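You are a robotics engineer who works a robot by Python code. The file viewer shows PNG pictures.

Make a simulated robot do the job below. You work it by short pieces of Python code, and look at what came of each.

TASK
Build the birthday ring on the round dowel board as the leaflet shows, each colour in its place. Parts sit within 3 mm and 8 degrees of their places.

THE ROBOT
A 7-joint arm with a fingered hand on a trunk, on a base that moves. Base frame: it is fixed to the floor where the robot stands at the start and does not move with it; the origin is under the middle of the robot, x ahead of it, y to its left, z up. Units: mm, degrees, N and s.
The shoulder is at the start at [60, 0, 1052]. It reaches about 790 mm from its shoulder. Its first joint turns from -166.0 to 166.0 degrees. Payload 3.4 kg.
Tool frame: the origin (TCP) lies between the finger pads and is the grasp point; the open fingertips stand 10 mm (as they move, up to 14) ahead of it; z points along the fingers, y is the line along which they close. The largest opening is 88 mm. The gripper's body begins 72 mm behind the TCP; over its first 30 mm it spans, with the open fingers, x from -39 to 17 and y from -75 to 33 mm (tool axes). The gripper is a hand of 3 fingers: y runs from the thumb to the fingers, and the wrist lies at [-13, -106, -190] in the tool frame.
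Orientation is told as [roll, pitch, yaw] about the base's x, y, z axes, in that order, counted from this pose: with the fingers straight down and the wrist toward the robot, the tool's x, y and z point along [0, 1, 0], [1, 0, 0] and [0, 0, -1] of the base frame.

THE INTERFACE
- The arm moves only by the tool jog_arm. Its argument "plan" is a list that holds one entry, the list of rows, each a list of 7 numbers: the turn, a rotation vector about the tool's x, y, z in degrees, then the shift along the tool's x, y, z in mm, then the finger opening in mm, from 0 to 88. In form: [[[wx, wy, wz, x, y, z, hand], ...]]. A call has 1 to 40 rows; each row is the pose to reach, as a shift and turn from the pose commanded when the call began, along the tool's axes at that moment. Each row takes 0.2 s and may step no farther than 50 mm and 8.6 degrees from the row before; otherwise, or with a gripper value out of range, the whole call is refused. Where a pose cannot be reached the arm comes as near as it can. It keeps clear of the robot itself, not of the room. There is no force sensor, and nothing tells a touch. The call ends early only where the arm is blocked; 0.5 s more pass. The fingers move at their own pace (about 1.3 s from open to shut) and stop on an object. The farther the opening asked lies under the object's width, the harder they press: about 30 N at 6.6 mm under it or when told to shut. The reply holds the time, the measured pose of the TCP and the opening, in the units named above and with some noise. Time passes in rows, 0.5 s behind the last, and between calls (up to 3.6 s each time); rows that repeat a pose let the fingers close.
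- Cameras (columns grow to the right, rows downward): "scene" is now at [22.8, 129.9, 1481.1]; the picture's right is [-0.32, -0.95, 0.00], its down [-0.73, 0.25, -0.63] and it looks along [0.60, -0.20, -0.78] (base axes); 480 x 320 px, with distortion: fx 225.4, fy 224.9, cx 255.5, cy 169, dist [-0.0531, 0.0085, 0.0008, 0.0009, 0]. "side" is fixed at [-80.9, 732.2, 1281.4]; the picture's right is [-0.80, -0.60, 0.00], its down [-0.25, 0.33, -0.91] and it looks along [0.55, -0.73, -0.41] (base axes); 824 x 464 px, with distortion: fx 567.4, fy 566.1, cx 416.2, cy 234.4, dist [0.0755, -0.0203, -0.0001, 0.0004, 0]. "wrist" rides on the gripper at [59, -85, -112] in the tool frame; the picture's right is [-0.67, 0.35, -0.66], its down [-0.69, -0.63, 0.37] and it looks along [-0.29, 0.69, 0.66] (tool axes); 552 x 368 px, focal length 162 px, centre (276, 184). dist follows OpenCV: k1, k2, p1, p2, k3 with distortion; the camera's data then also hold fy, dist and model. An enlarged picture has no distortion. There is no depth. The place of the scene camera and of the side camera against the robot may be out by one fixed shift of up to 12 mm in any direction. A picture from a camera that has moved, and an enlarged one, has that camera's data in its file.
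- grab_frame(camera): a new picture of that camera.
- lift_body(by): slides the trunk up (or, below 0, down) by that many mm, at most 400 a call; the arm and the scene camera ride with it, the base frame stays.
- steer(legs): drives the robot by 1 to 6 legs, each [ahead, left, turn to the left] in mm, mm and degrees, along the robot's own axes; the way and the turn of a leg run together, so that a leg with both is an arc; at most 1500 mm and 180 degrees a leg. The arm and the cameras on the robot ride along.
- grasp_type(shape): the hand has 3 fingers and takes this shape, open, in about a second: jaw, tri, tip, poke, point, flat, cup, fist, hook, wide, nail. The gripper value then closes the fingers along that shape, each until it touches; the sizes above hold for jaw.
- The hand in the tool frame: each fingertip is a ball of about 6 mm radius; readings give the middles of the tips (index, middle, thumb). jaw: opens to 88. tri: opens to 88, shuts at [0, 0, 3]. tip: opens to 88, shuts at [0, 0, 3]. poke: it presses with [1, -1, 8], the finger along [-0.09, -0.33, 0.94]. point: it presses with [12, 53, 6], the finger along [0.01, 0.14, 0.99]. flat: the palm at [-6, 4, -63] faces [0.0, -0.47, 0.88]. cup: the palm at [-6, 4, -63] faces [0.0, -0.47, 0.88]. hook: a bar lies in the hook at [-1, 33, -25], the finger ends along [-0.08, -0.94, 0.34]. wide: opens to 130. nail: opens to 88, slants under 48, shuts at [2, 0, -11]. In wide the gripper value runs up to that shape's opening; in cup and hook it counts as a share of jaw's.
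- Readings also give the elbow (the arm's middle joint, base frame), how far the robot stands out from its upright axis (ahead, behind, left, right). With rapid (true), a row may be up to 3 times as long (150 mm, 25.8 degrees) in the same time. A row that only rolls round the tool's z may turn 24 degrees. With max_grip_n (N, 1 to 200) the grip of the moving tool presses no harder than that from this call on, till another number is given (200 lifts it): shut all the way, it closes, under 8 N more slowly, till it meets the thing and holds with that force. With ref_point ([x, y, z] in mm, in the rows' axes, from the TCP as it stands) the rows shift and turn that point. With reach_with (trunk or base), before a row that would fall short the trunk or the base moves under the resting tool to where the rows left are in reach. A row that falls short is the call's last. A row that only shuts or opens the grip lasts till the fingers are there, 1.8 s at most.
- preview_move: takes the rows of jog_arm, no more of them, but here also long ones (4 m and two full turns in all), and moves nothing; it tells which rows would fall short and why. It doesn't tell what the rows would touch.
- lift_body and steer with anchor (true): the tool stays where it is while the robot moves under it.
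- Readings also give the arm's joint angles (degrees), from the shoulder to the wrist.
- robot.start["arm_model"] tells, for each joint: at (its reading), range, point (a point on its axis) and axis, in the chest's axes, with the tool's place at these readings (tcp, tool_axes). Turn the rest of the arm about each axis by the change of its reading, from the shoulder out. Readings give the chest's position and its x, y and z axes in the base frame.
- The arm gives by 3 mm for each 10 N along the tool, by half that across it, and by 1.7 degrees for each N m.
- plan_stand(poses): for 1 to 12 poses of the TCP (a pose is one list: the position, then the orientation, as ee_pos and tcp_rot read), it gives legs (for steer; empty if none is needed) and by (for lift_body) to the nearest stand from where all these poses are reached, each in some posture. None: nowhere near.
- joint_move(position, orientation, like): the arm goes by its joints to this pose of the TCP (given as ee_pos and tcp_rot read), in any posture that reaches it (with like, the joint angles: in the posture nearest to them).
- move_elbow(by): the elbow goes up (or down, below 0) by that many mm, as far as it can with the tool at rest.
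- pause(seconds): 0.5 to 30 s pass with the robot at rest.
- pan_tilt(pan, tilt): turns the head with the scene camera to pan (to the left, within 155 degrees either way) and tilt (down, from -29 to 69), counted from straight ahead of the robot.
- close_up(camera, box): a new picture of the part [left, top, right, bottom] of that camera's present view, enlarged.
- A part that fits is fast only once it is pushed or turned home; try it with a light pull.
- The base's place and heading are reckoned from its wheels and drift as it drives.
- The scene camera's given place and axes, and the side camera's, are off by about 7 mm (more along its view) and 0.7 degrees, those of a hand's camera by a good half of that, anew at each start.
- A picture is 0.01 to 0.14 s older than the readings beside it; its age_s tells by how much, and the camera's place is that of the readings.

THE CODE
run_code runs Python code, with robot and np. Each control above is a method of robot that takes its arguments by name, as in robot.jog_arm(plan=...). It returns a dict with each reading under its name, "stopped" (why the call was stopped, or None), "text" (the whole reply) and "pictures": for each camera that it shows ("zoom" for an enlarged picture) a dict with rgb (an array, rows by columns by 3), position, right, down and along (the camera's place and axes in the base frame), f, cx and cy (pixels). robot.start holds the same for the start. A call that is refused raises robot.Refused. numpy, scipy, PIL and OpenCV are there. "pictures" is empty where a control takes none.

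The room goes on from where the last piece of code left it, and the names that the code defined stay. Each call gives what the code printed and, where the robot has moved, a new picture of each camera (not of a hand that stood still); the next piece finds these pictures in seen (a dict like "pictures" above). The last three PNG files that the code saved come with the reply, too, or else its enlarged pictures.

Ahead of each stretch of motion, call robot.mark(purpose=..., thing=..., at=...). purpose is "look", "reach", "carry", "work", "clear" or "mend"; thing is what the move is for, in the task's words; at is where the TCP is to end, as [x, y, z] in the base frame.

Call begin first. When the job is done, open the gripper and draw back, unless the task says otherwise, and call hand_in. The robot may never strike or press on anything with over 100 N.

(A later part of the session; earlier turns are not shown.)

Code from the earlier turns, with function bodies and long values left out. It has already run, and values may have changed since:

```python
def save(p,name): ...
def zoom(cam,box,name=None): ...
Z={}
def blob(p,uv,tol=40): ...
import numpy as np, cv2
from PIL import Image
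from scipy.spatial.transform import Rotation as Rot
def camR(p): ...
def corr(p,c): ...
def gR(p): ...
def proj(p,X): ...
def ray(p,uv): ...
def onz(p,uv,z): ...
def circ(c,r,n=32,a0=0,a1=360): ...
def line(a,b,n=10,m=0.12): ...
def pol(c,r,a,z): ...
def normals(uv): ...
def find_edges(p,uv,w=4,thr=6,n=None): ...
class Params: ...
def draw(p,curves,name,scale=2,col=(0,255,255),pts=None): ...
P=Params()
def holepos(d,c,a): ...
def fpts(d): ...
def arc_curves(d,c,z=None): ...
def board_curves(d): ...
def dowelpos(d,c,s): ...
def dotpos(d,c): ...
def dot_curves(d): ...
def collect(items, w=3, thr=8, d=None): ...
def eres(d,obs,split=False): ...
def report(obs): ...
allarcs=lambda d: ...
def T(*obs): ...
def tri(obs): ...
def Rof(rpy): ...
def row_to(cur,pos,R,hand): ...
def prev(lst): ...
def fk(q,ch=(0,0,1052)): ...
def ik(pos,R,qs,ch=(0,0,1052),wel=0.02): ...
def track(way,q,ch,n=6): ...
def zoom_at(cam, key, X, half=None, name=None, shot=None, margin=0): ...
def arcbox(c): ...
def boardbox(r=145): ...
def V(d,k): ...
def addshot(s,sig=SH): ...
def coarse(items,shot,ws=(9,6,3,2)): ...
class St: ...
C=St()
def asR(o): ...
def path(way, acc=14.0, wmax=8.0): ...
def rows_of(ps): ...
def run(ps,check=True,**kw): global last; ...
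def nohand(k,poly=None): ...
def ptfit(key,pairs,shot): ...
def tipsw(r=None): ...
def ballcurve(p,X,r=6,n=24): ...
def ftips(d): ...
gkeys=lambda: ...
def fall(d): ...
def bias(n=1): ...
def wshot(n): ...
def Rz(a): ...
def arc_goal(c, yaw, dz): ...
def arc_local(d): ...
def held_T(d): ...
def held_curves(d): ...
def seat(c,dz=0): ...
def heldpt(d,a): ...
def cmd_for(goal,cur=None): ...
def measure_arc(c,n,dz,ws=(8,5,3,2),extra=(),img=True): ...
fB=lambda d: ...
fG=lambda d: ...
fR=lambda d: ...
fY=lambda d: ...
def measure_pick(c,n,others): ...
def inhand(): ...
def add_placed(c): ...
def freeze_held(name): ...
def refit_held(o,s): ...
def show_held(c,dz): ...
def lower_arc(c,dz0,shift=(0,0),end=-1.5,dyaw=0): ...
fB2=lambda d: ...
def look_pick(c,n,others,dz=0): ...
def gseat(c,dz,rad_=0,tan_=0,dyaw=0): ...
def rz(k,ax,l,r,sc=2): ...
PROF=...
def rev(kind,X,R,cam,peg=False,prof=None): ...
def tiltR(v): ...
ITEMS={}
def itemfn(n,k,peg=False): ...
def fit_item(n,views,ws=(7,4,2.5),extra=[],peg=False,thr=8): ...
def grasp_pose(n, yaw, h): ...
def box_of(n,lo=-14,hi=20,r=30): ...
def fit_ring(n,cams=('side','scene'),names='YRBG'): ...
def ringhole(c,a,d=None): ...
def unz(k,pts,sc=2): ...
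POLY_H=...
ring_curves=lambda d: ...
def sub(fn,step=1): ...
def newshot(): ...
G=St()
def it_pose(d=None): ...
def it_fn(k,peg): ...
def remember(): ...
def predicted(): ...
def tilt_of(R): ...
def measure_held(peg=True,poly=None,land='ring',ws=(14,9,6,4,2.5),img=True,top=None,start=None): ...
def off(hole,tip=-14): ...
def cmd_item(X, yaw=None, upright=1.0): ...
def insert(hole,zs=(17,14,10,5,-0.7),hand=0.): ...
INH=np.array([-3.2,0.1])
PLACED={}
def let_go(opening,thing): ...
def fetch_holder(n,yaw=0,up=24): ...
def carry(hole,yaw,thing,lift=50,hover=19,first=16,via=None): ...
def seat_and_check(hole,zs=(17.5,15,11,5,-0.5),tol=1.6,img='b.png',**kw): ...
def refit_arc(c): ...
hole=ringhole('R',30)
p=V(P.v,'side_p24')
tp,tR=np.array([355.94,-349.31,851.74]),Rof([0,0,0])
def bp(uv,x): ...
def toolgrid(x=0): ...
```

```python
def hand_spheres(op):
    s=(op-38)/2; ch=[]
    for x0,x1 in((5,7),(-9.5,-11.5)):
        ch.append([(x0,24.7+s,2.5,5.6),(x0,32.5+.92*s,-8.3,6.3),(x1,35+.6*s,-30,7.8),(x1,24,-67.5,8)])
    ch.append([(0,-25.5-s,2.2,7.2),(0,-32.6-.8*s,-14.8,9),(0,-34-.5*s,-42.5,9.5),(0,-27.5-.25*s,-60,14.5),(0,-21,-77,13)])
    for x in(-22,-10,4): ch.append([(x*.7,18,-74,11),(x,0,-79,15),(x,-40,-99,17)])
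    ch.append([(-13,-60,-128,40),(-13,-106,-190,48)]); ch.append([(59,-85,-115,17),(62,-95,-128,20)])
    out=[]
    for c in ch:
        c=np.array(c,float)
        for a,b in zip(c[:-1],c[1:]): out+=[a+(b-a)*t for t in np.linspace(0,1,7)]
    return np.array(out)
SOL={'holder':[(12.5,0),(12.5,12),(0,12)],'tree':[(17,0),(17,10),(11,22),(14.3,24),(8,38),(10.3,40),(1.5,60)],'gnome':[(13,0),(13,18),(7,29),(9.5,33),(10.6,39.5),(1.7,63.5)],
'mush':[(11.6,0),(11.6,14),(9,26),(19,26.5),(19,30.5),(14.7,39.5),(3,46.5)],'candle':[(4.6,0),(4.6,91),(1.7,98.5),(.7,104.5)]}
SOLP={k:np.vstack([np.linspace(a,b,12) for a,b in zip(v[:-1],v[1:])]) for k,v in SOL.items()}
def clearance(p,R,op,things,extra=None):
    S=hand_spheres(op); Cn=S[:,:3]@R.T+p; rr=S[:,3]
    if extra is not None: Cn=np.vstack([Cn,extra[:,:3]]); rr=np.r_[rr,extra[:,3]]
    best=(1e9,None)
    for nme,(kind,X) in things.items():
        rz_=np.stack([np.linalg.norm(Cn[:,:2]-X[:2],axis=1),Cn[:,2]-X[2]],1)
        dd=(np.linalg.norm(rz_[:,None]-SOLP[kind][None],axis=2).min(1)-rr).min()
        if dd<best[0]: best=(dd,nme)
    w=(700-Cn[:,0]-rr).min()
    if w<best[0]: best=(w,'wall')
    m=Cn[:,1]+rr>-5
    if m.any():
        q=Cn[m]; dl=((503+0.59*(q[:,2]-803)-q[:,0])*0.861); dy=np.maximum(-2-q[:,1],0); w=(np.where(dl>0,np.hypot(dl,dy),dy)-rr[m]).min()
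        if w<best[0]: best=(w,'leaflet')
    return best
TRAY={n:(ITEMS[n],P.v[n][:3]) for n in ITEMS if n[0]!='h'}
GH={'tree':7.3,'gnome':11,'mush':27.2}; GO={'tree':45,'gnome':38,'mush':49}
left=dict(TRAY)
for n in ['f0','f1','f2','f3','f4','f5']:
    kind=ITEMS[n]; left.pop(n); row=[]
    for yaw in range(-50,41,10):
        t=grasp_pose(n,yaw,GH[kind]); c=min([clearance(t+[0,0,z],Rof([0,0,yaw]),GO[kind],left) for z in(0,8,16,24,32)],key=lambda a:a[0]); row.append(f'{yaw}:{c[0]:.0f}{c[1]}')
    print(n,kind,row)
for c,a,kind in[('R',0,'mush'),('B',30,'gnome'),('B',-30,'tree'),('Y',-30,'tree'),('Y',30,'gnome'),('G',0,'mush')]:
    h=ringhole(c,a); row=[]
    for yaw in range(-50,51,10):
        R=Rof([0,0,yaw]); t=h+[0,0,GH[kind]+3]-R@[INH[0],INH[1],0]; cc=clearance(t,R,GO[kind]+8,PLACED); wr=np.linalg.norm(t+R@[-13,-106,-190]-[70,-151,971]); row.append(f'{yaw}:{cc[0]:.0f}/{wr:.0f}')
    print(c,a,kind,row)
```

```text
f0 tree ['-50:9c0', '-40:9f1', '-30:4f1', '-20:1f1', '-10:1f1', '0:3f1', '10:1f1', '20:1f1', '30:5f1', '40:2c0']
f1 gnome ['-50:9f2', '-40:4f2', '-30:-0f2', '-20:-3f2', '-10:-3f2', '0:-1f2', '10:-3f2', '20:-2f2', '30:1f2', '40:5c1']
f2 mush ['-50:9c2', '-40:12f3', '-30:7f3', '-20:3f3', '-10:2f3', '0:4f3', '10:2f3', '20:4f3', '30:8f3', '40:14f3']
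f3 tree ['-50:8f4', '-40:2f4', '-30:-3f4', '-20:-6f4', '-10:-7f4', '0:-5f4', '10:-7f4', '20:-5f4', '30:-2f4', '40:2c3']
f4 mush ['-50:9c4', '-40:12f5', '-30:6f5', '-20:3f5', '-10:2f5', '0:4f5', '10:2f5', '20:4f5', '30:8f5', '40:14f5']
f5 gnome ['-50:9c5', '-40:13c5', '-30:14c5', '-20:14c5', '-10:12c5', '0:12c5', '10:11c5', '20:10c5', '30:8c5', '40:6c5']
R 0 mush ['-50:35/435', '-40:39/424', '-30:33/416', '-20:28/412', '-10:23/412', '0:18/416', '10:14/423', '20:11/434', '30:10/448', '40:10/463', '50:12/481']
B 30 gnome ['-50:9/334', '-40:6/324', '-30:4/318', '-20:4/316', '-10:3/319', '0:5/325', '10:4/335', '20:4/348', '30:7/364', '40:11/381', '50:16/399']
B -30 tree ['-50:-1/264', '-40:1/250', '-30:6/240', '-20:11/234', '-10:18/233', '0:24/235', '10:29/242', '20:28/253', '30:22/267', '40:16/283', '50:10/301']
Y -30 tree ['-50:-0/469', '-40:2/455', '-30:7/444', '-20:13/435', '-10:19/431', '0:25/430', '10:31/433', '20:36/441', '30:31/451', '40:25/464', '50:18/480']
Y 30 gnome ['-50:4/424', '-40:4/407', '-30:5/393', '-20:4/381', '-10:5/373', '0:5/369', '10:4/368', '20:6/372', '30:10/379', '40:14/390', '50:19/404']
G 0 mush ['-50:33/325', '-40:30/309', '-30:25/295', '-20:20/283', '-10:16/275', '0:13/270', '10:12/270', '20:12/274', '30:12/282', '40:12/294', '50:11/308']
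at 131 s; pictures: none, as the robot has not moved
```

```python
def world(ex=()): return {k:v for k,v in {**TRAY,**PLACED}.items() if k not in ex}
def held_spheres(p,R):
    X=p+R@G.rel[0]; z=(R@G.rel[1])[:,2]
    pr={'tree':[(-8,7.5),(6,17),(24,14),(40,10),(54,5)],'gnome':[(-8,7.5),(6,13),(16,13),(39,10.6),(56,6)],'mush':[(-8,7.5),(6,11.6),(28,19)],'candle':[(z_,4.6) for z_ in range(4,100,8)]}[G.kind]
    return np.array([np.r_[X+z*h,r_] for h,r_ in pr])
def safe(ps,things,held=False,op=None):
    prev=(C.p,C.R,C.h); out=[]
    for q in ps:
        cs=[]
        for t in(.33,.67,1):
            p=prev[0]+(q[0]-prev[0])*t; R=prev[1]@Rot.from_rotvec(t*Rot.from_matrix(prev[1].T@q[1]).as_rotvec()).as_matrix()
            cs.append(clearance(p,R,max(prev[2],q[2]) if op is None else op,things,held_spheres(p,R) if held else None))
        out.append(min(cs,key=lambda a:a[0])); prev=q
    print('clearance',' '.join(f'{c:.0f}{n}' for c,n in out)); return min(c for c,n in out)
NAME={'tree':'tree','gnome':'gnome','mush':'mushroom'}
def reach_path(n,yaw,rise,ztr,side=35):
    kind=ITEMS[n]; tgt=grasp_pose(n,yaw,GH[kind]); op=GO[kind]
    top=P.v[n][2]+SOL[kind][-1][1]+13
    return tgt,path([(np.r_[C.p[:2],max(C.p[2]+rise+8,ztr-15)],C.R,C.h,30,14),(np.r_[tgt[:2]+[0,side],max(ztr,top+14)],yaw,op,48,30),(np.r_[tgt[:2],top+8],yaw,op,35,12),(tgt+[0,0,12],yaw,op,28,6),(tgt,yaw,op,11)])
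let_go(38,'candle holder')
tgt,ps=reach_path('f0',-47,22,890)
print(len(ps)); safe(ps,world(['f0'])); safe(ps,{'f0':TRAY['f0']})
print(robot.preview_move(plan=[rows_of(ps)])['text'])
```

```text
t 132.9 rows 1 stopped None cmd [ 600.48 -185.11  848.32] err [ 0.02 -0.99  0.88] rot [0.25 0.12 0.1 ] open 39.0 tips [[5.3, 26.2, 2.7], [-9.2, 26.1, 2.7], [0.0, -25.3, 3.1]] q [48.0, 41.2, 55.7, 96.3, -62.2, 30.5, 36.4] chest z 972.3
14
clearance 6R30 11R30 20R30 31R30 30R-30 34R-30 49B0 32f1 29f1 17c0 12c0 11c0 11c0 10c0
clearance 57wall 58wall 70wall 99wall 134wall 135f0 98f0 55f0 24f0 20f0 15f0 8f0 6f0 5f0
every row is in reach
fingertips at the last pose, as now bent (base frame): [[379.0, -411.0, 827.0], [369.0, -421.0, 827.0], [340.0, -377.0, 827.0]]
at 133 s; pictures: scene, wrist, side
```

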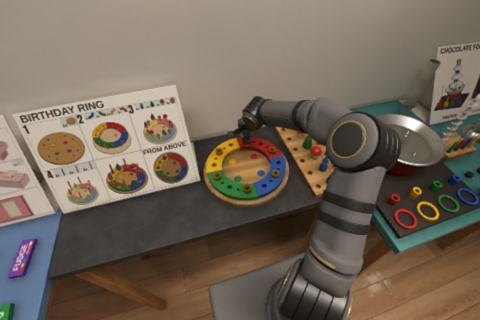

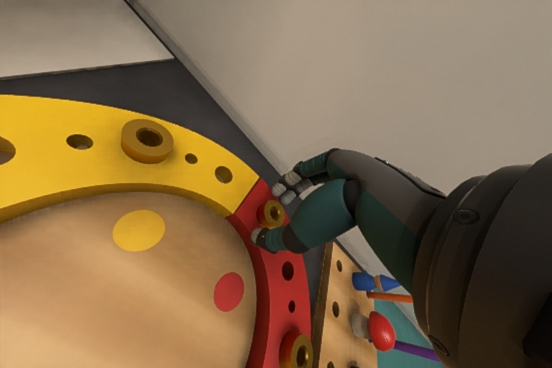

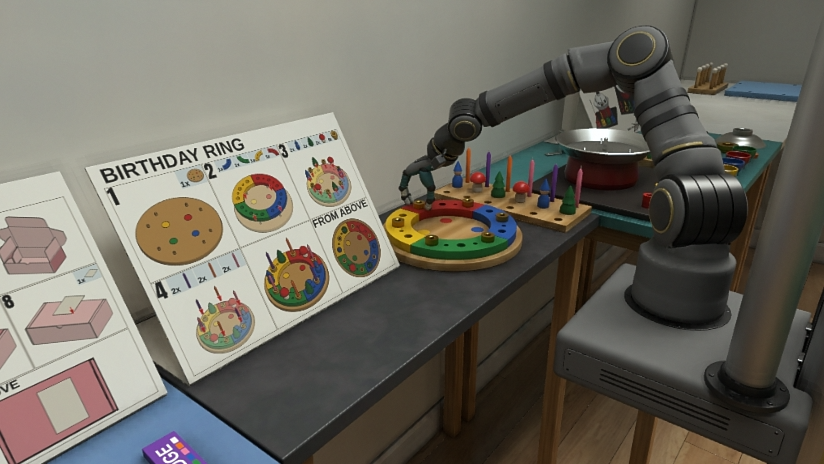

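```python
def recheck_tray(names,n):
    zoom_at('side',f'side_t{n}',np.array([P.v[m][:3]+[0,0,z] for m in names for z in(-5,100 if m[0]=='c' else 65)]),margin=9)
    for m in names:
        old=P.v[m].copy(); P.prior[m]=(old,np.array([.7,.7,.3,1,1])); o=fit_item(m,[f'side_t{n}'],ws=(5,3)); rr=eres(P.v,o)*.6
        print(m,'shift',P.v[m]-old,len(rr),'inl %.2f'%np.mean(abs(rr)<.8)); P.v[m]=old
recheck_tray(['f0','f1','f2','f3','f4','f5'],38)
robot.mark(purpose='reach',thing='tree',at=[float(x) for x in tgt])
ps.append((ps[-1][0],ps[-1][1],0.))
r=run(ps,max_grip_n=10); print(r['elbow'])
def gripped(n):
    G.kind=ITEMS[n]; G.poly=POLY_H; G.rel=(C.R.T@(P.v[n][:3]-C.p),C.R.T@tiltR(P.v[n])); TRAY.pop(n,None)
gripped('f0')
measure_held(peg=False,land=['f1','f2','f3','c1','c2'])
```

```text
f0 shift [-0.17  0.1   0.13 -0.32 -0.06] 92 inl 0.83
f1 shift [-0.15  0.1  -0.07  0.53  0.33] 73 inl 0.93
f2 shift [-0.45 -0.05  0.06 -0.87  0.43] 54 inl 0.80
f3 shift [-0.06  0.11  0.08 -0.24 -0.16] 93 inl 1.00
f4 shift [-0.03  0.23  0.02 -0.03 -0.31] 51 inl 0.75
f5 shift [-0.21  0.23 -0.14  1.01  0.59] 73 inl 1.00
t 138.5 rows 15 stopped None cmd [ 357.96 -395.31  829.77] err [ 0.24 -0.29  1.33] rot [-0.07 -0.07  0.  ] open 28.8 tips [[5.0, 18.7, 3.5], [-8.7, 20.3, 3.1], [0.5, -20.5, 1.7]] q [79.3, 2.0, 38.9, 137.2, -49.8, 6.7, 54.4] chest z 972.1
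[96.2, -186.0, 1230.0]
wrist_z39 9 med|r| px 0.22 inl 1.00
side_z39 44 med|r| px 0.25 inl 0.86
wrist_w39 74 med|r| px 0.37 inl 1.00
wrist_w39 38 med|r| px 0.36 inl 0.97
item [ 355.93 -398.27  819.77] tilt [0.15 0.89] moved [ 0.21 -0.69  0.3   0.26  1.1 ] sd [0.14 0.36 0.15 0.5  0.22] shot [-0.3  -0.09 -0.4  -0.02  0.02 -0.03] in hand [-3.5   0.78 10.  ]
at 138 s; pictures: scene, wrist, side, a.png
```

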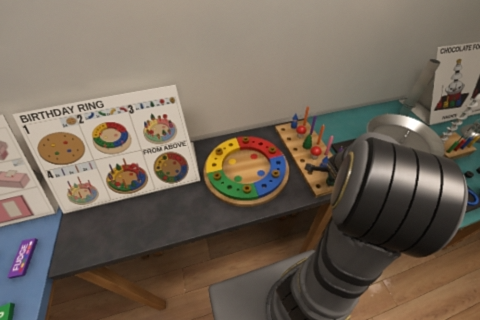

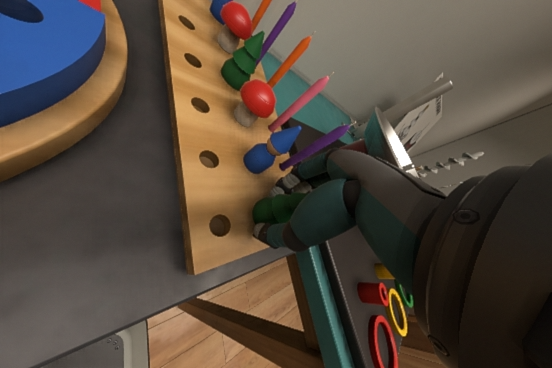

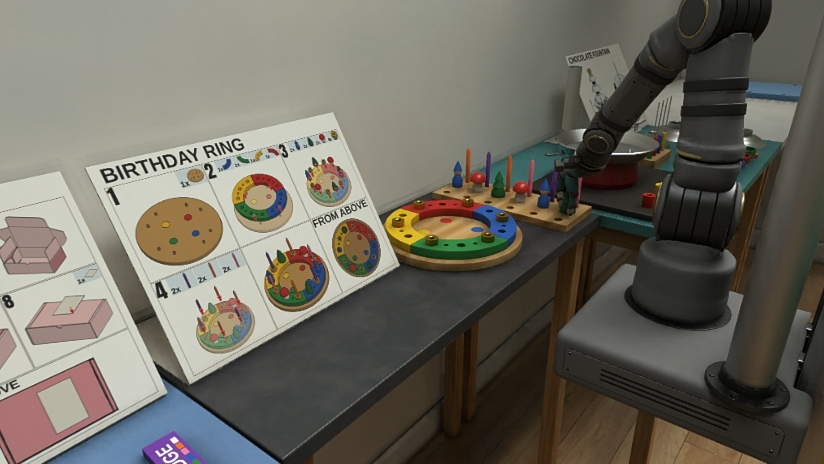

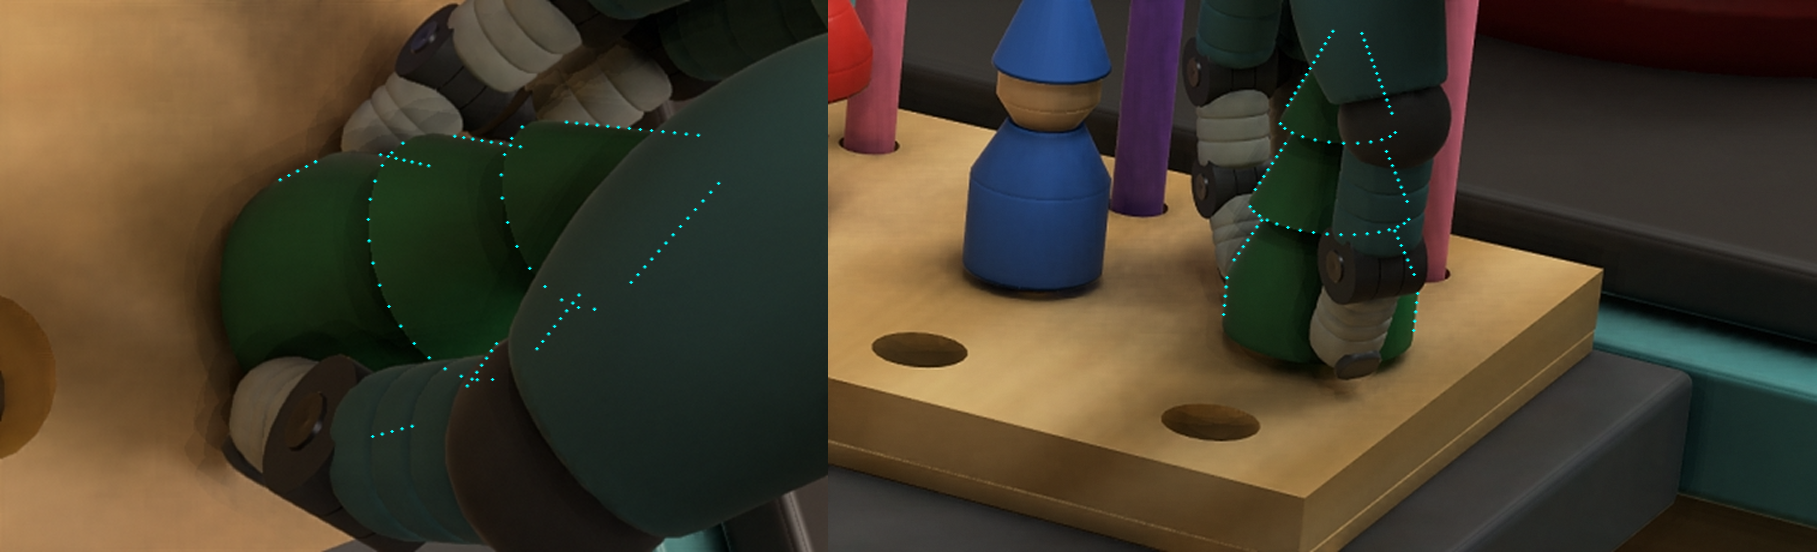

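```python
def thumb_poly(k,pts): return np.vstack([unz(k,pts,1.5),[(375,155),(445,192),(470,172),(552,148),(552,368),(430,368),(408,290),(380,258),(356,228),(300,255),(268,250)]])
POLY_T=thumb_poly('wrist_z39',[(218,460),(225,385),(275,350),(360,348),(465,350),(502,330),(527,262),(597,172),(697,82),(828,25)])
PROF['tree']['circ']=[(14.3,24,'front'),(10.3,40,'front'),(16.9,0,'front')]
PROF['gnome']['circ']=[(10.6,39.5,'front'),(12.9,0,'front')]
PROF['mush']['circ']=[(19,26.5,'front'),(11.55,0,'front')]
def measure_held(peg=True,poly=None,land='ring',ws=(14,9,6,4,2.5),img=True,top=None,start=None):
    n,s=newshot(); G.X0,G.R0=predicted() if start is None else start; P.v['it']=np.zeros(5); G.n=n
    poly=G.poly; pit=G.poly_it if G.kind!='holder' else poly
    hgt={'holder':14,'tree':50,'gnome':50,'mush':48,'candle':100}[G.kind] if top is None else top
    bx=np.array([G.X0+[a,b,z] for a in(-20,20) for b in(-20,20) for z in(-22,hgt)])
    kw,kb,kd=f'wrist_w{n}',f'wrist_z{n}',f'side_z{n}'
    Z[kw]=zoom('wrist',[70,90,370,290]); Z[kw]['shot']=s
    zoom_at('wrist',kb,bx,shot=s); zoom_at('side',kd,bx,half=.1)
    if land=='ring': L=[(kw,ring_curves,.8,nohand(kw,poly)),(kb,ring_curves,.8,nohand(kb,poly))]
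    else: L=[(kw,itemfn(m,kw),.8,nohand(kw,poly)) for m in land]
    for w in(5,3,2):
        ol=collect(L[:1] if land=='ring' else L,w); P.solve([s],lambda d:eres(d,ol),loss='cauchy',nfev=6)
    ol=collect(L,2.5)
    its=[(kb,it_fn(kb,peg and G.kind=='candle'),.7,nohand(kb,pit)),(kd,it_fn(kd,peg),.7)]
    for w in ws:
        o=collect(its,w,6); P.solve(['it'],lambda d:eres(d,o),loss='cauchy',fs=max(1,w/3),nfev=8)
    P.solve(['it',s],lambda d:eres(d,o+ol),loss='cauchy',nfev=6); G.o=o+ol
    report(o+ol[:2]); remember(); X,R=it_pose()
    print('item',X,'tilt',tilt_of(R),'moved',P.v['it'],'sd',P.sd['it'],'shot',P.v[s],'in hand',G.rel[0])
    G.log.append((n,C.p.copy(),C.R.copy(),V(P.v,kb)))
    if img:
        ex=ring_curves(P.v) if land=='ring' else []
        A=draw(V(P.v,kb),it_fn(kb,peg)(P.v)+ex,None,1.5); B=draw(V(P.v,kd),it_fn(kd,peg)(P.v)+ex,None,1.2)
        Image.fromarray(np.hstack([A,B[:A.shape[0]]])).save('a.png')
G.poly_it=POLY_T
def carry_path(hole,yaw,zsh=872,out=45,via=None,hover=19):
    # zsh: height of the part's shoulder on the way
    g=cmd_item(hole+[0,0,hover],yaw); dz=g[0][2]-(hole[2]+hover); zc=zsh+dz
    way=[(C.p+[0,0,16],C.R,0,10),(np.r_[C.p[:2],min(zc,C.p[2]+40)],C.R,0,22,12),(np.r_[C.p[:2]+[0,out],zc],C.R,0,40,22)]+[(np.r_[v[:2],zc],v[2],0,45,v[3]) for v in(via or[])]
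    way+=[(np.r_[g[0][:2],zc],g[1],0,45,min(18,zc-g[0][2]-1)),(g[0],g[1],0,16)]
    return g,path(way,acc=11)
def do_carry(hole,yaw,lim=6,**kw):
    g,ps=carry_path(hole,yaw,**kw); c=safe(ps,world(),held=True,op=2*SOL[G.kind][0][0]-4 if G.kind!='mush' else 34); assert c>lim,c
    robot.mark(purpose='carry',thing=NAME.get(G.kind,'candle'),at=[float(x) for x in g[0]-[0,0,19]])
    r=run(ps); print('elbow',r['elbow'])
hole=ringhole('B',-30); do_carry(hole,22,out=30)
measure_held(); refit_arc('B'); hole=ringhole('B',-30); off(hole)
```

```text
clearance 11c0 11c0 11c0 18c0 26f1 38f1 53f1 49B0 32B0 23B0 19B0 20B0 25B0 27B0
t 141.9 rows 14 stopped None cmd [ 395.14 -181.91  867.35] err [-1.84 -0.59  1.05] rot [-0.27  0.01  0.2 ] open 28.4 tips [[5.0, 18.7, 3.5], [-8.7, 20.3, 3.1], [0.5, -20.5, 1.7]] q [18.3, -10.1, -2.2, 140.9, 53.1, 30.8, -84.6] chest z 972.1
elbow [57.9, -151.5, 1233.1]
wrist_z40 45 med|r| px 0.20 inl 0.98
side_z40 119 med|r| px 0.26 inl 0.89
wrist_w40 312 med|r| px 0.28 inl 0.91
wrist_z40 50 med|r| px 0.32 inl 0.88
item [ 395.06 -185.07  858.16] tilt [2.25 0.77] moved [-2.19 -0.35  0.83  2.25  0.77] sd [0.05 0.06 0.04 0.09 0.07] shot [-0.89 -0.41 -0.26 -0.01  0.05 -0.03] in hand [-2.99 -1.37  9.15]
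arc B [ 0.28 -0.51 -0.21] -> [ 0.21 -0.51 -0.3 ]
shoulder - hole [-2.2  -0.37 19.84] peg end - hole [-2.39  0.18  5.85]
at 142 s; pictures: scene, wrist, side, a.png
```

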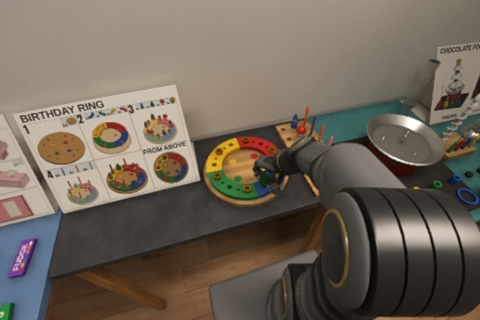

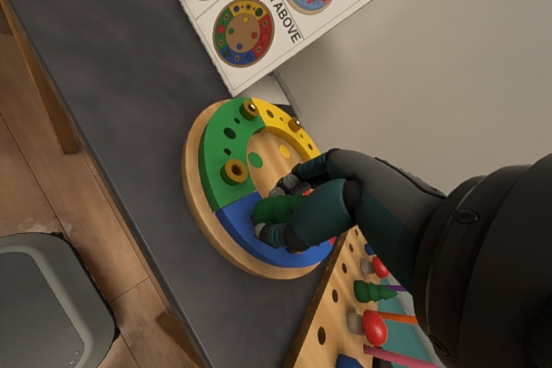

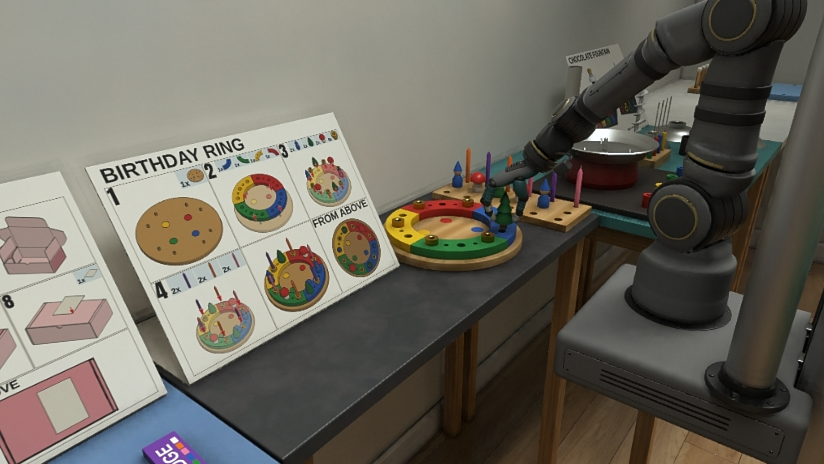

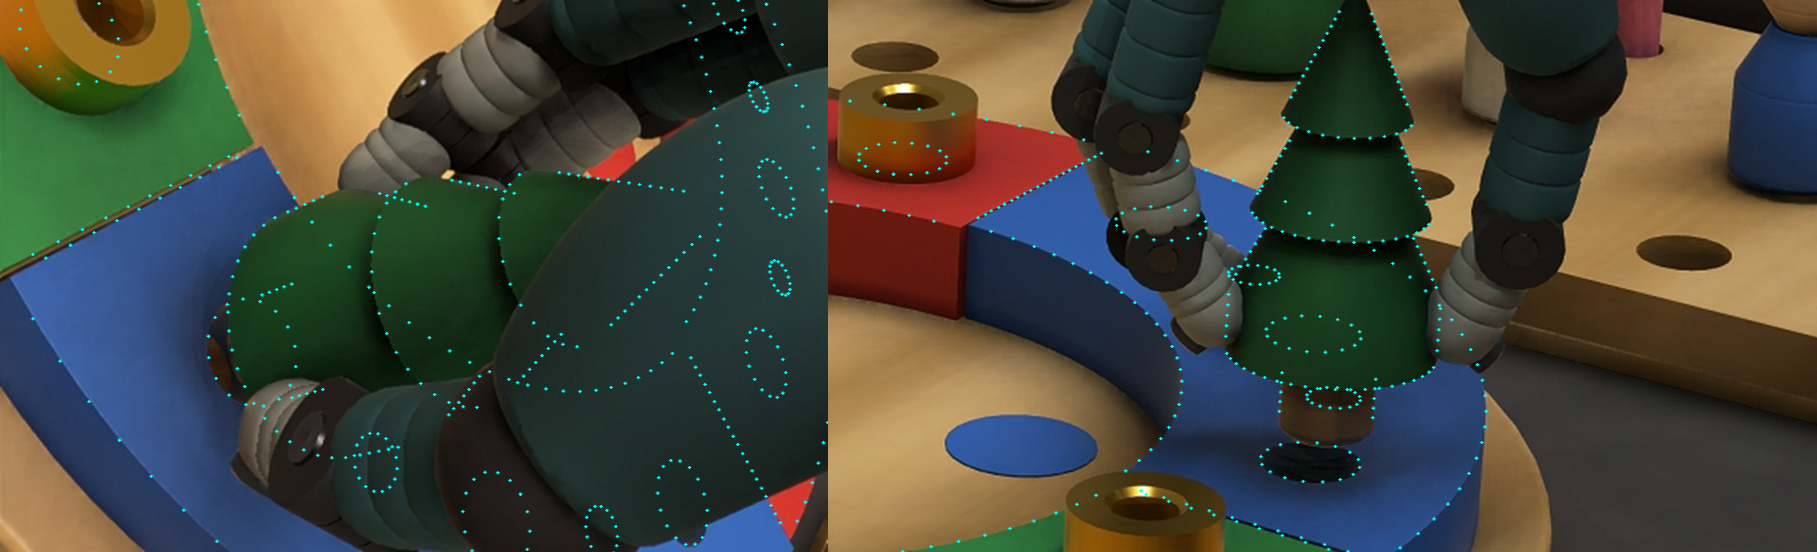

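```python
def fetch_fig(n,yaw,rise,ztr=915,lim=3.5):
    tgt,ps=reach_path(n,yaw,rise,ztr)
    c=min(safe(ps,world([n])),safe(ps,{n:TRAY[n]})); assert c>lim,c
    robot.mark(purpose='reach',thing=NAME[ITEMS[n]],at=[float(x) for x in tgt])
    ps.append((ps[-1][0],ps[-1][1],0.))
    r=run(ps,max_grip_n=10); print('elbow',r['elbow'])
    w={'tree':34,'gnome':26,'mush':38}[ITEMS[n]]; assert w-13<r['opening']<w,r['opening']
    gripped(n)
seat_and_check(hole,zs=(18,15,11,5,0.2),tol=1.8)
X,R=it_pose(); PLACED['B-30']=('tree',np.r_[X[:2],hole[2]])
let_go(45,'tree')
fetch_fig('f1',-48,62,ztr=918)
hole=ringhole('B',30); do_carry(hole,35,out=45)
measure_held(); refit_arc('B'); hole=ringhole('B',30); off(hole)
```

```text
t 143.2 rows 5 stopped None cmd [ 397.22 -181.18  847.58] err [-0.12 -0.82 -0.18] rot [0.04 0.   0.17] open 28.5 tips [[5.0, 18.7, 3.5], [-8.4, 19.3, 3.4], [0.5, -20.5, 1.7]] q [16.3, -7.2, -2.6, 142.5, 59.4, 25.8, -91.9] chest z 972.1
wrist_z41 49 med|r| px 0.21 inl 0.96
side_z41 108 med|r| px 0.34 inl 0.85
wrist_w41 291 med|r| px 0.24 inl 0.91
wrist_z41 39 med|r| px 0.54 inl 0.74
item [ 397.79 -185.13  838.39] tilt [-0.3  -0.23] moved [ 0.54 -0.45  0.06 -0.3  -0.23] sd [0.06 0.06 0.04 0.09 0.09] shot [-1.02  0.96  0.77 -0.13  0.02  0.08] in hand [-3.58 -1.04  9.3 ]
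shoulder - hole [ 0.54 -0.45  0.06] peg end - hole [  0.6   -0.52 -13.94]
t 144.6 rows 1 stopped None cmd [ 397.22 -181.18  847.58] err [-1.12 -1.92 -0.58] rot [-0.1   0.06  0.17] open 45.9 tips [[5.2, 29.9, 2.9], [-9.4, 29.1, 3.0], [-0.3, -29.2, 2.3]] q [16.3, -7.0, -2.7, 142.5, 59.8, 25.7, -92.5] chest z 972.1
clearance 4B-30 7B-30 13B-30 23B-30 27B-30 42B-30 56B-30 63B0 73B0 74f2 65f2 50c1 21c1 12c1 10c1 9f2 8f2
clearance 177f1 184f1 193f1 185f1 166f1 144f1 123f1 101f1 81f1 61f1 44f1 28f1 20f1 13f1 8f1 6f1 6f1
t 149.8 rows 18 stopped None cmd [ 414.88 -395.1   834.02] err [-0.18 -0.5  -0.32] rot [-0.07  0.07  0.1 ] open 21.0 tips [[5.2, 15.2, 2.3], [-7.8, 15.7, 3.4], [0.2, -17.9, 2.3]] q [60.2, 11.0, 27.9, 126.3, -61.7, 15.4, 70.2] chest z 971.0
elbow [123.9, -212.0, 1218.8]
clearance 10f2 11c1 11c1 19c1 32f2 41f2 44f2 49f2 55f2 55B0 49B0 44B0 40B0 37B0 30R-30 25R-30
t 153.5 rows 16 stopped None cmd [ 468.1  -257.81  871.33] err [ 1.3  -0.09 -0.63] rot [ 0.02 -0.14 -0.  ] open 17.9 tips [[5.3, 13.6, 3.0], [-9.9, 14.3, 4.0], [-0.6, -17.4, 2.7]] q [59.1, 16.2, 32.9, 112.4, 37.0, 42.1, -88.5] chest z 970.9
elbow [138.6, -226.2, 1215.0]
wrist_z42 36 med|r| px 0.41 inl 0.78
side_z42 91 med|r| px 0.57 inl 0.74
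wrist_w42 233 med|r| px 0.31 inl 0.81
wrist_z42 42 med|r| px 0.72 inl 0.64
item [ 470.51 -262.26  857.45] tilt [0.25 1.62] moved [ 0.49 -1.88  0.12  0.25  1.62] sd [0.05 0.06 0.05 0.11 0.09] shot [-0.01 -0.5   0.11  0.02  0.07  0.05] in hand [-5.02 -0.57 13.88]
arc B [ 0.21 -0.51 -0.3 ] -> [ 0.22 -0.44 -0.49]
shoulder - hole [ 0.6  -1.83 19.09] peg end - hole [ 0.19 -1.76  5.1 ]
at 154 s; pictures: scene, wrist, side, b.png, a.png
```

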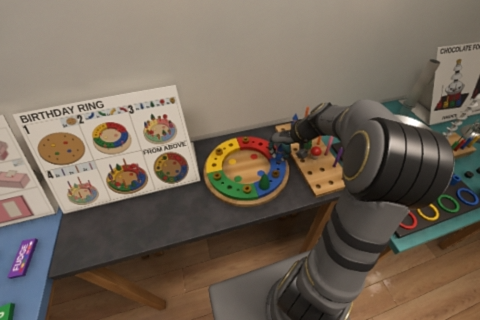

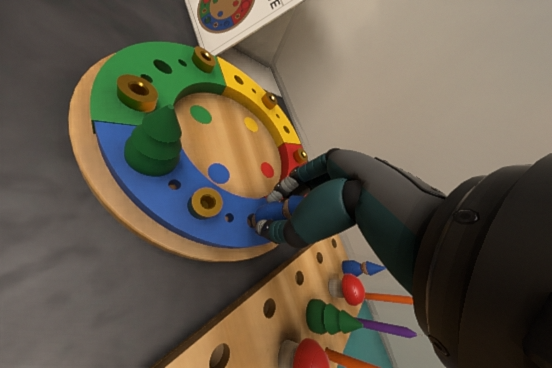

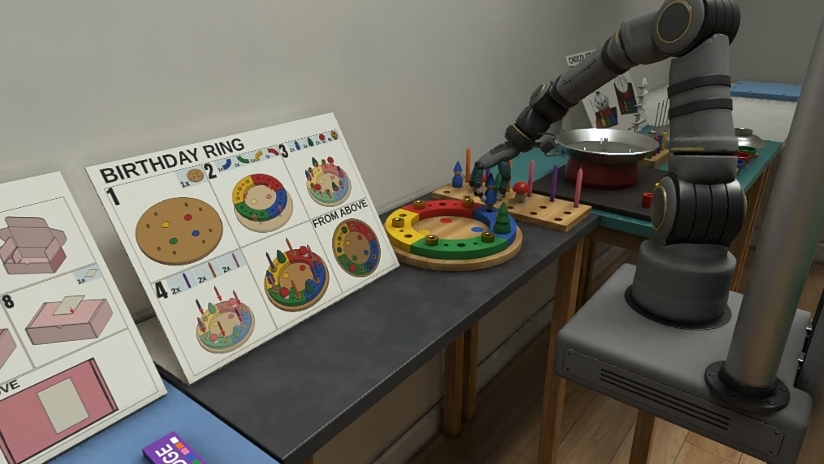

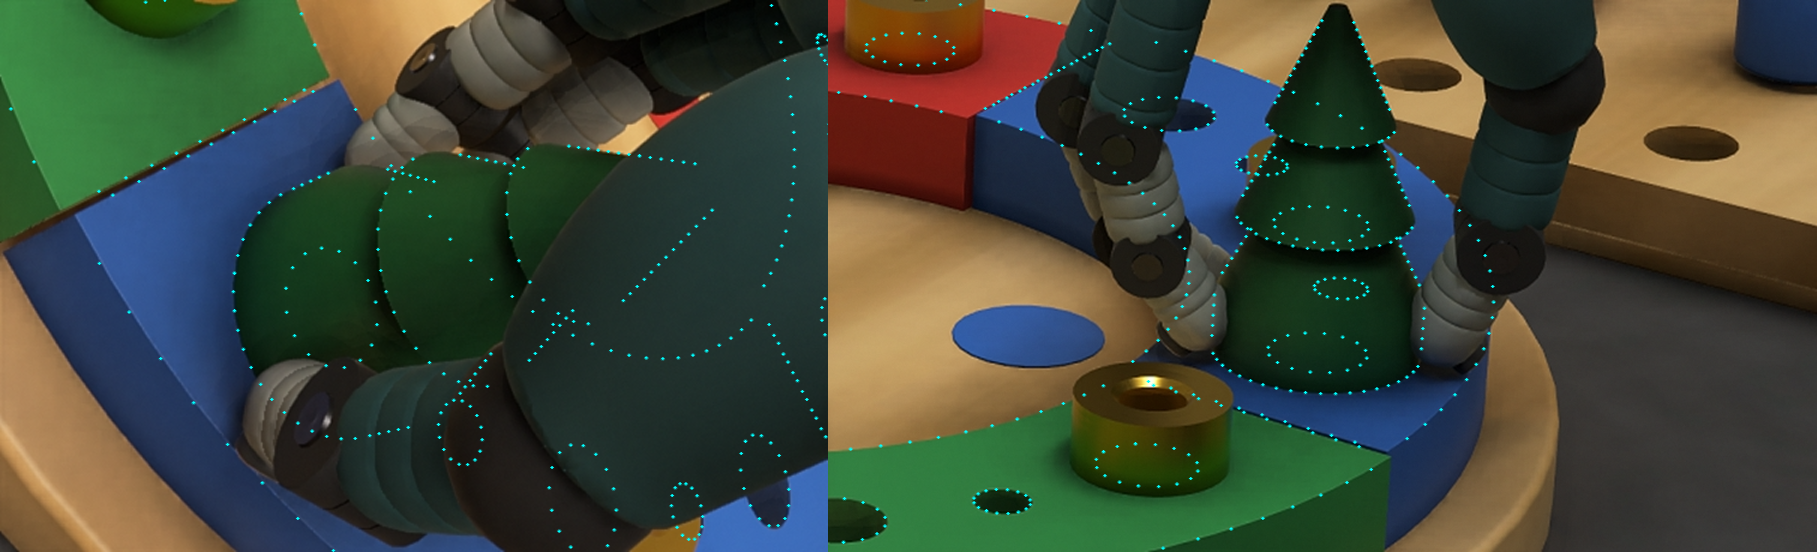

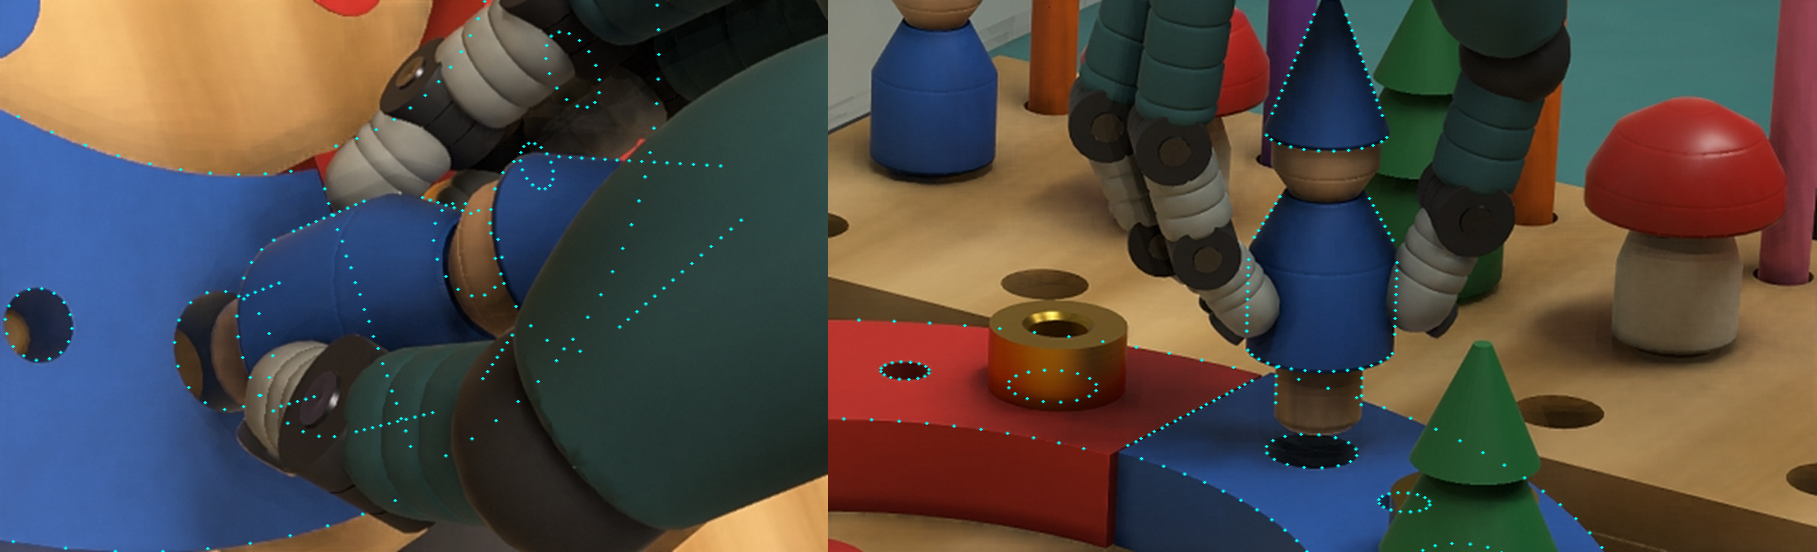

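```python
seat_and_check(hole,zs=(17.5,15,11,5,-0.5))
X,R=it_pose(); PLACED['B30']=('gnome',np.r_[X[:2],hole[2]])
let_go(38,'gnome')
fetch_fig('f2',-44,58,ztr=918)
measure_held(peg=False,land=['f3','f4','c3','c4'])
hole=ringhole('G',0)
for kw in(dict(zsh=882,out=35,via=[(522,-268,-20,50)]),dict(zsh=926,out=35)):
    g,ps=carry_path(hole,0,**kw); print(len(ps)); safe(ps,world(),held=True,op=34)
```

```text
t 155.0 rows 5 stopped None cmd [ 467.1  -255.92  851.64] err [-0.3  -0.68  1.46] rot [-0.2   0.31 -0.01] open 17.9 tips [[5.3, 13.6, 3.0], [-9.9, 14.3, 4.0], [-0.6, -17.4, 2.7]] q [60.2, 17.4, 33.9, 115.5, 40.2, 37.8, -93.9] chest z 970.9
wrist_z43 36 med|r| px 0.30 inl 0.83
side_z43 78 med|r| px 0.51 inl 0.67
wrist_w43 200 med|r| px 0.36 inl 0.78
wrist_z43 37 med|r| px 0.87 inl 0.59
item [ 469.14 -260.93  838.89] tilt [-0.13 -0.09] moved [-0.8  -0.46  0.56 -0.13 -0.09] sd [0.06 0.06 0.05 0.11 0.09] shot [ 0.31 -0.8   0.17 -0.01  0.01  0.04] in hand [-5.   -1.47 12.82]
shoulder - hole [-0.8  -0.46  0.56] peg end - hole [ -0.78  -0.49 -13.44]
t 156.3 rows 1 stopped None cmd [ 467.1  -255.92  851.64] err [-0.   -0.88  1.16] rot [-0.2   0.31 -0.01] open 36.2 tips [[4.1, 25.6, 2.7], [-9.4, 24.7, 3.8], [-1.2, -24.6, 2.7]] q [60.1, 17.6, 33.8, 115.3, 40.1, 37.8, -93.8] chest z 970.9
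clearance 5B30 7B30 11B30 19B30 18B30 20B30 28B30 38B30 47B30 51B30 56f3 50f3 39f3 22c2 14c2 13c2 12c2
clearance 100f2 103f2 110f2 114f2 108f2 102f2 94f2 83f2 73f2 65f2 58f2 51f2 41f2 27f2 12f2 6f2 5f2
t 161.6 rows 18 stopped None cmd [ 471.64 -394.76  849.97] err [ 0.16 -0.34  1.03] rot [0.  0.  0.4] open 29.7 tips [[5.4, 18.6, 2.7], [-9.9, 18.7, 3.0], [0.2, -22.7, 1.8]] q [40.0, 16.2, 11.2, 114.0, -40.4, 17.7, 49.0] chest z 971.0
elbow [153.7, -213.3, 1213.3]
wrist_z44 35 med|r| px 0.66 inl 0.71
side_z44 54 med|r| px 0.67 inl 0.69
wrist_w44 101 med|r| px 0.16 inl 0.96
wrist_w44 65 med|r| px 0.39 inl 0.86
item [ 468.92 -395.96  819.84] tilt [ 1.07 -0.11] moved [-0.76  1.37  0.07  1.49  0.28] sd [0.1  0.17 0.1  0.16 0.15] shot [-0.41  0.42  0.03 -0.07  0.03 -0.  ] in hand [-2.76 -1.12 30.13]
15
clearance 12c2 12c2 13c2 20c2 36f3 35B30 16B30 10B30 20B30 44B30 40G30 34G30 34G30 34G30 32G30
17
clearance 12c2 12c2 14c2 20c2 37c2 62B30 24B30 15B30 33B30 38B-30 50B-30 64G30 61G30 49G30 40G30 34G30 32G30
at 162 s; pictures: scene, wrist, side, b.png, a.png
```

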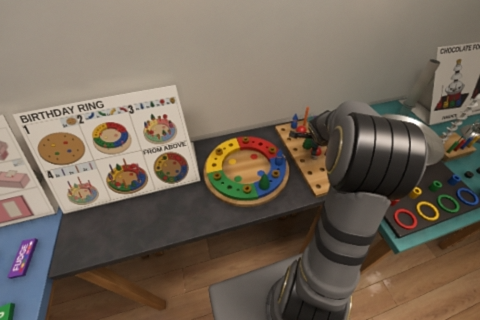

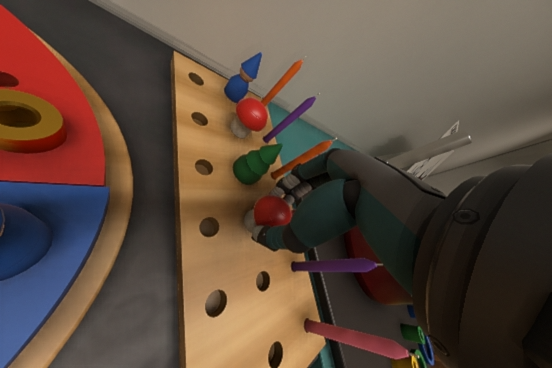

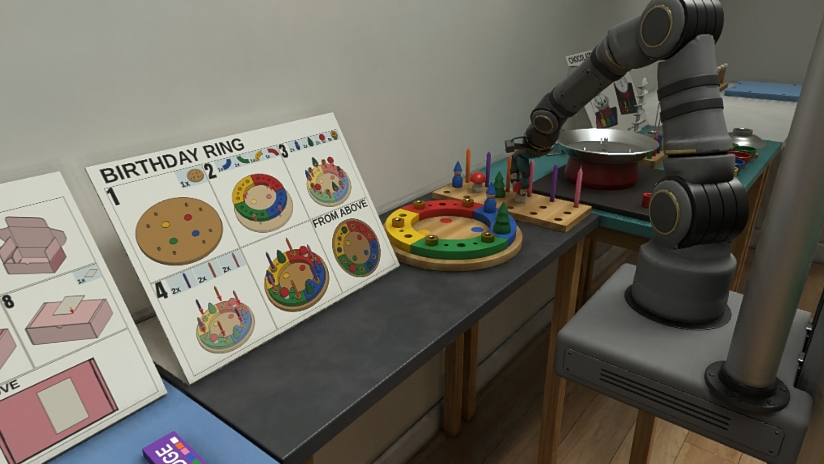

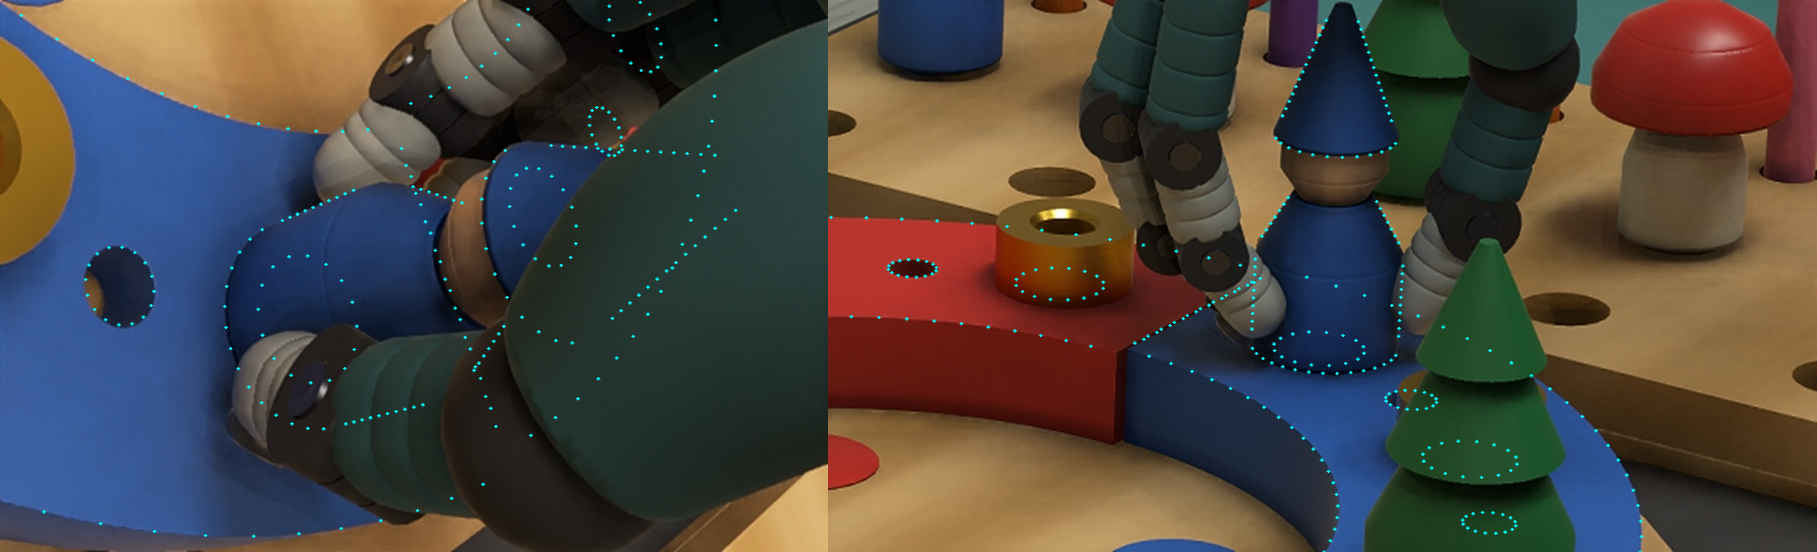

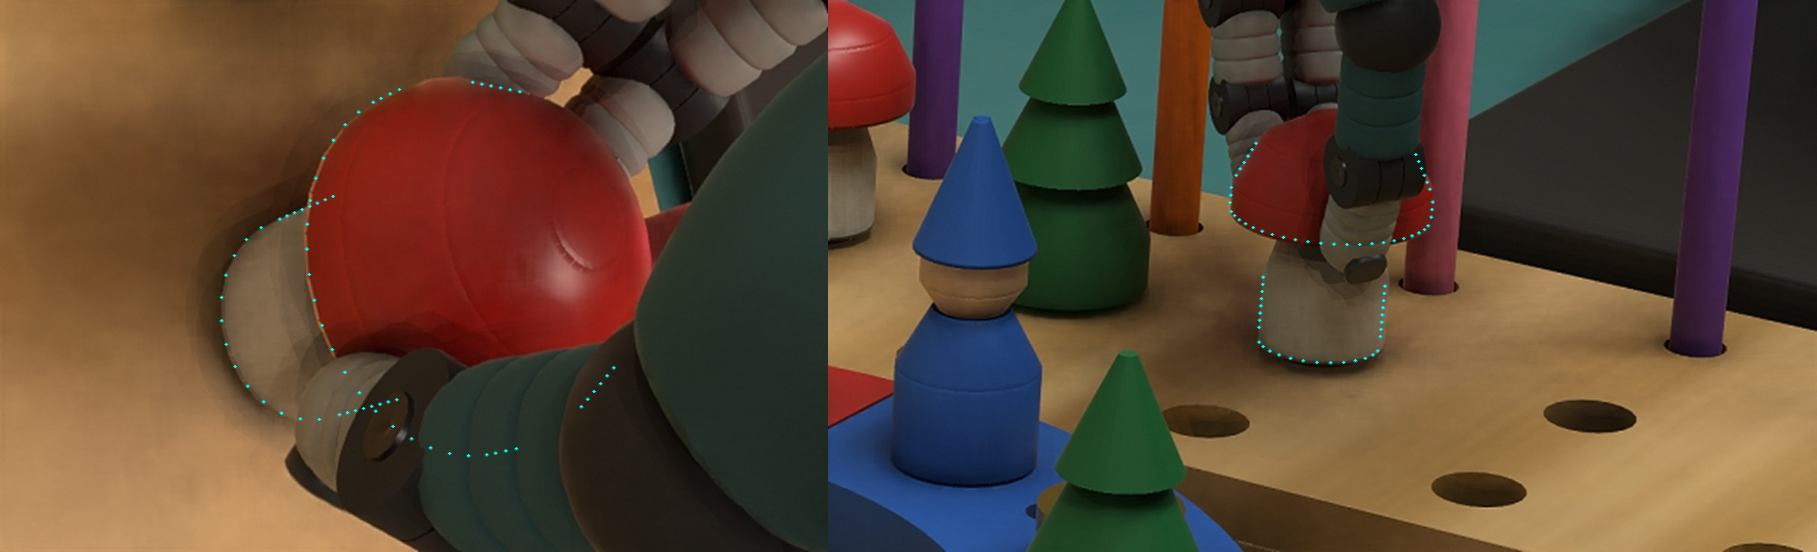

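```python
P.add('mprof',[19,26.5,30.5,14.7,39.5,11.55],[.4,.6,.6,.5,.6,.3])
def mprof(d):
    a,b,c,e,f,g=d['mprof']; return dict(seg=[(g,0.5,g,14),(a,b,a,c),(a,c,e,f)],circ=[(a,b,'front'),(g,0,'front')],peg=(7.5,-12.8))
zoom_at('wrist','wrist_m44',box_of('f4',0,48,20),shot='wrist_s44'); zoom_at('side','side_m44',box_of('f4',0,48,20),half=.1)
def mfn(n,k):
    cam=V(P.v,k)['position']; return lambda d:rev('mush',d[n][:3],tiltR(d[n]),cam,False,mprof(d))
its=[(k,mfn('f4',k),.6) for k in('wrist_m44','side_m44','side_tray1','scene_tray20')]+[(k,mfn('f2',k),.6) for k in('side_tray2','wrist_tray12','side_tray3','scene_tray20')]
for w in(3,2):
    o=collect(its,w); P.solve(['mprof','f4','f2'],lambda d:eres(d,o),loss='cauchy',nfev=10)
report(o); print(P.v['mprof'],P.v['f4']); PROF['mush']=mprof(P.v); TRAY['f4']=('mush',P.v['f4'][:3])
do_carry(hole,0,zsh=882,out=35,via=[(532,-268,-20,45)])
measure_held(); refit_arc('G'); hole=ringhole('G',0); off(hole)
```

```text
Traceback (most recent call last):
  File "code67", line 10, in <module>
    o=collect(its,w); P.solve(['mprof','f4','f2'],lambda d:eres(d,o),loss='cauchy',nfev=10)
                      ~~~~~~~^^^^^^^^^^^^^^^^^^^^^^^^^^^^^^^^^^^^^^^^^^^^^^^^^^^^^^^^^^^^^^
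  File "code67", line 10, in <lambda>
    o=collect(its,w); P.solve(['mprof','f4','f2'],lambda d:eres(d,o),loss='cauchy',nfev=10)
                                                           ~~~~^^^^^
  File "code11", line 28, in eres
    r.append(((proj(C[k],F[fn][ok])-e)*n).sum(1)/sg)
                         ~~~~~^^^^
IndexError: boolean index did not match indexed array along axis 0; size of axis is 68 but size of corresponding boolean axis is 69
at 162 s; pictures: 488_zoom.png, 490_zoom.png
```

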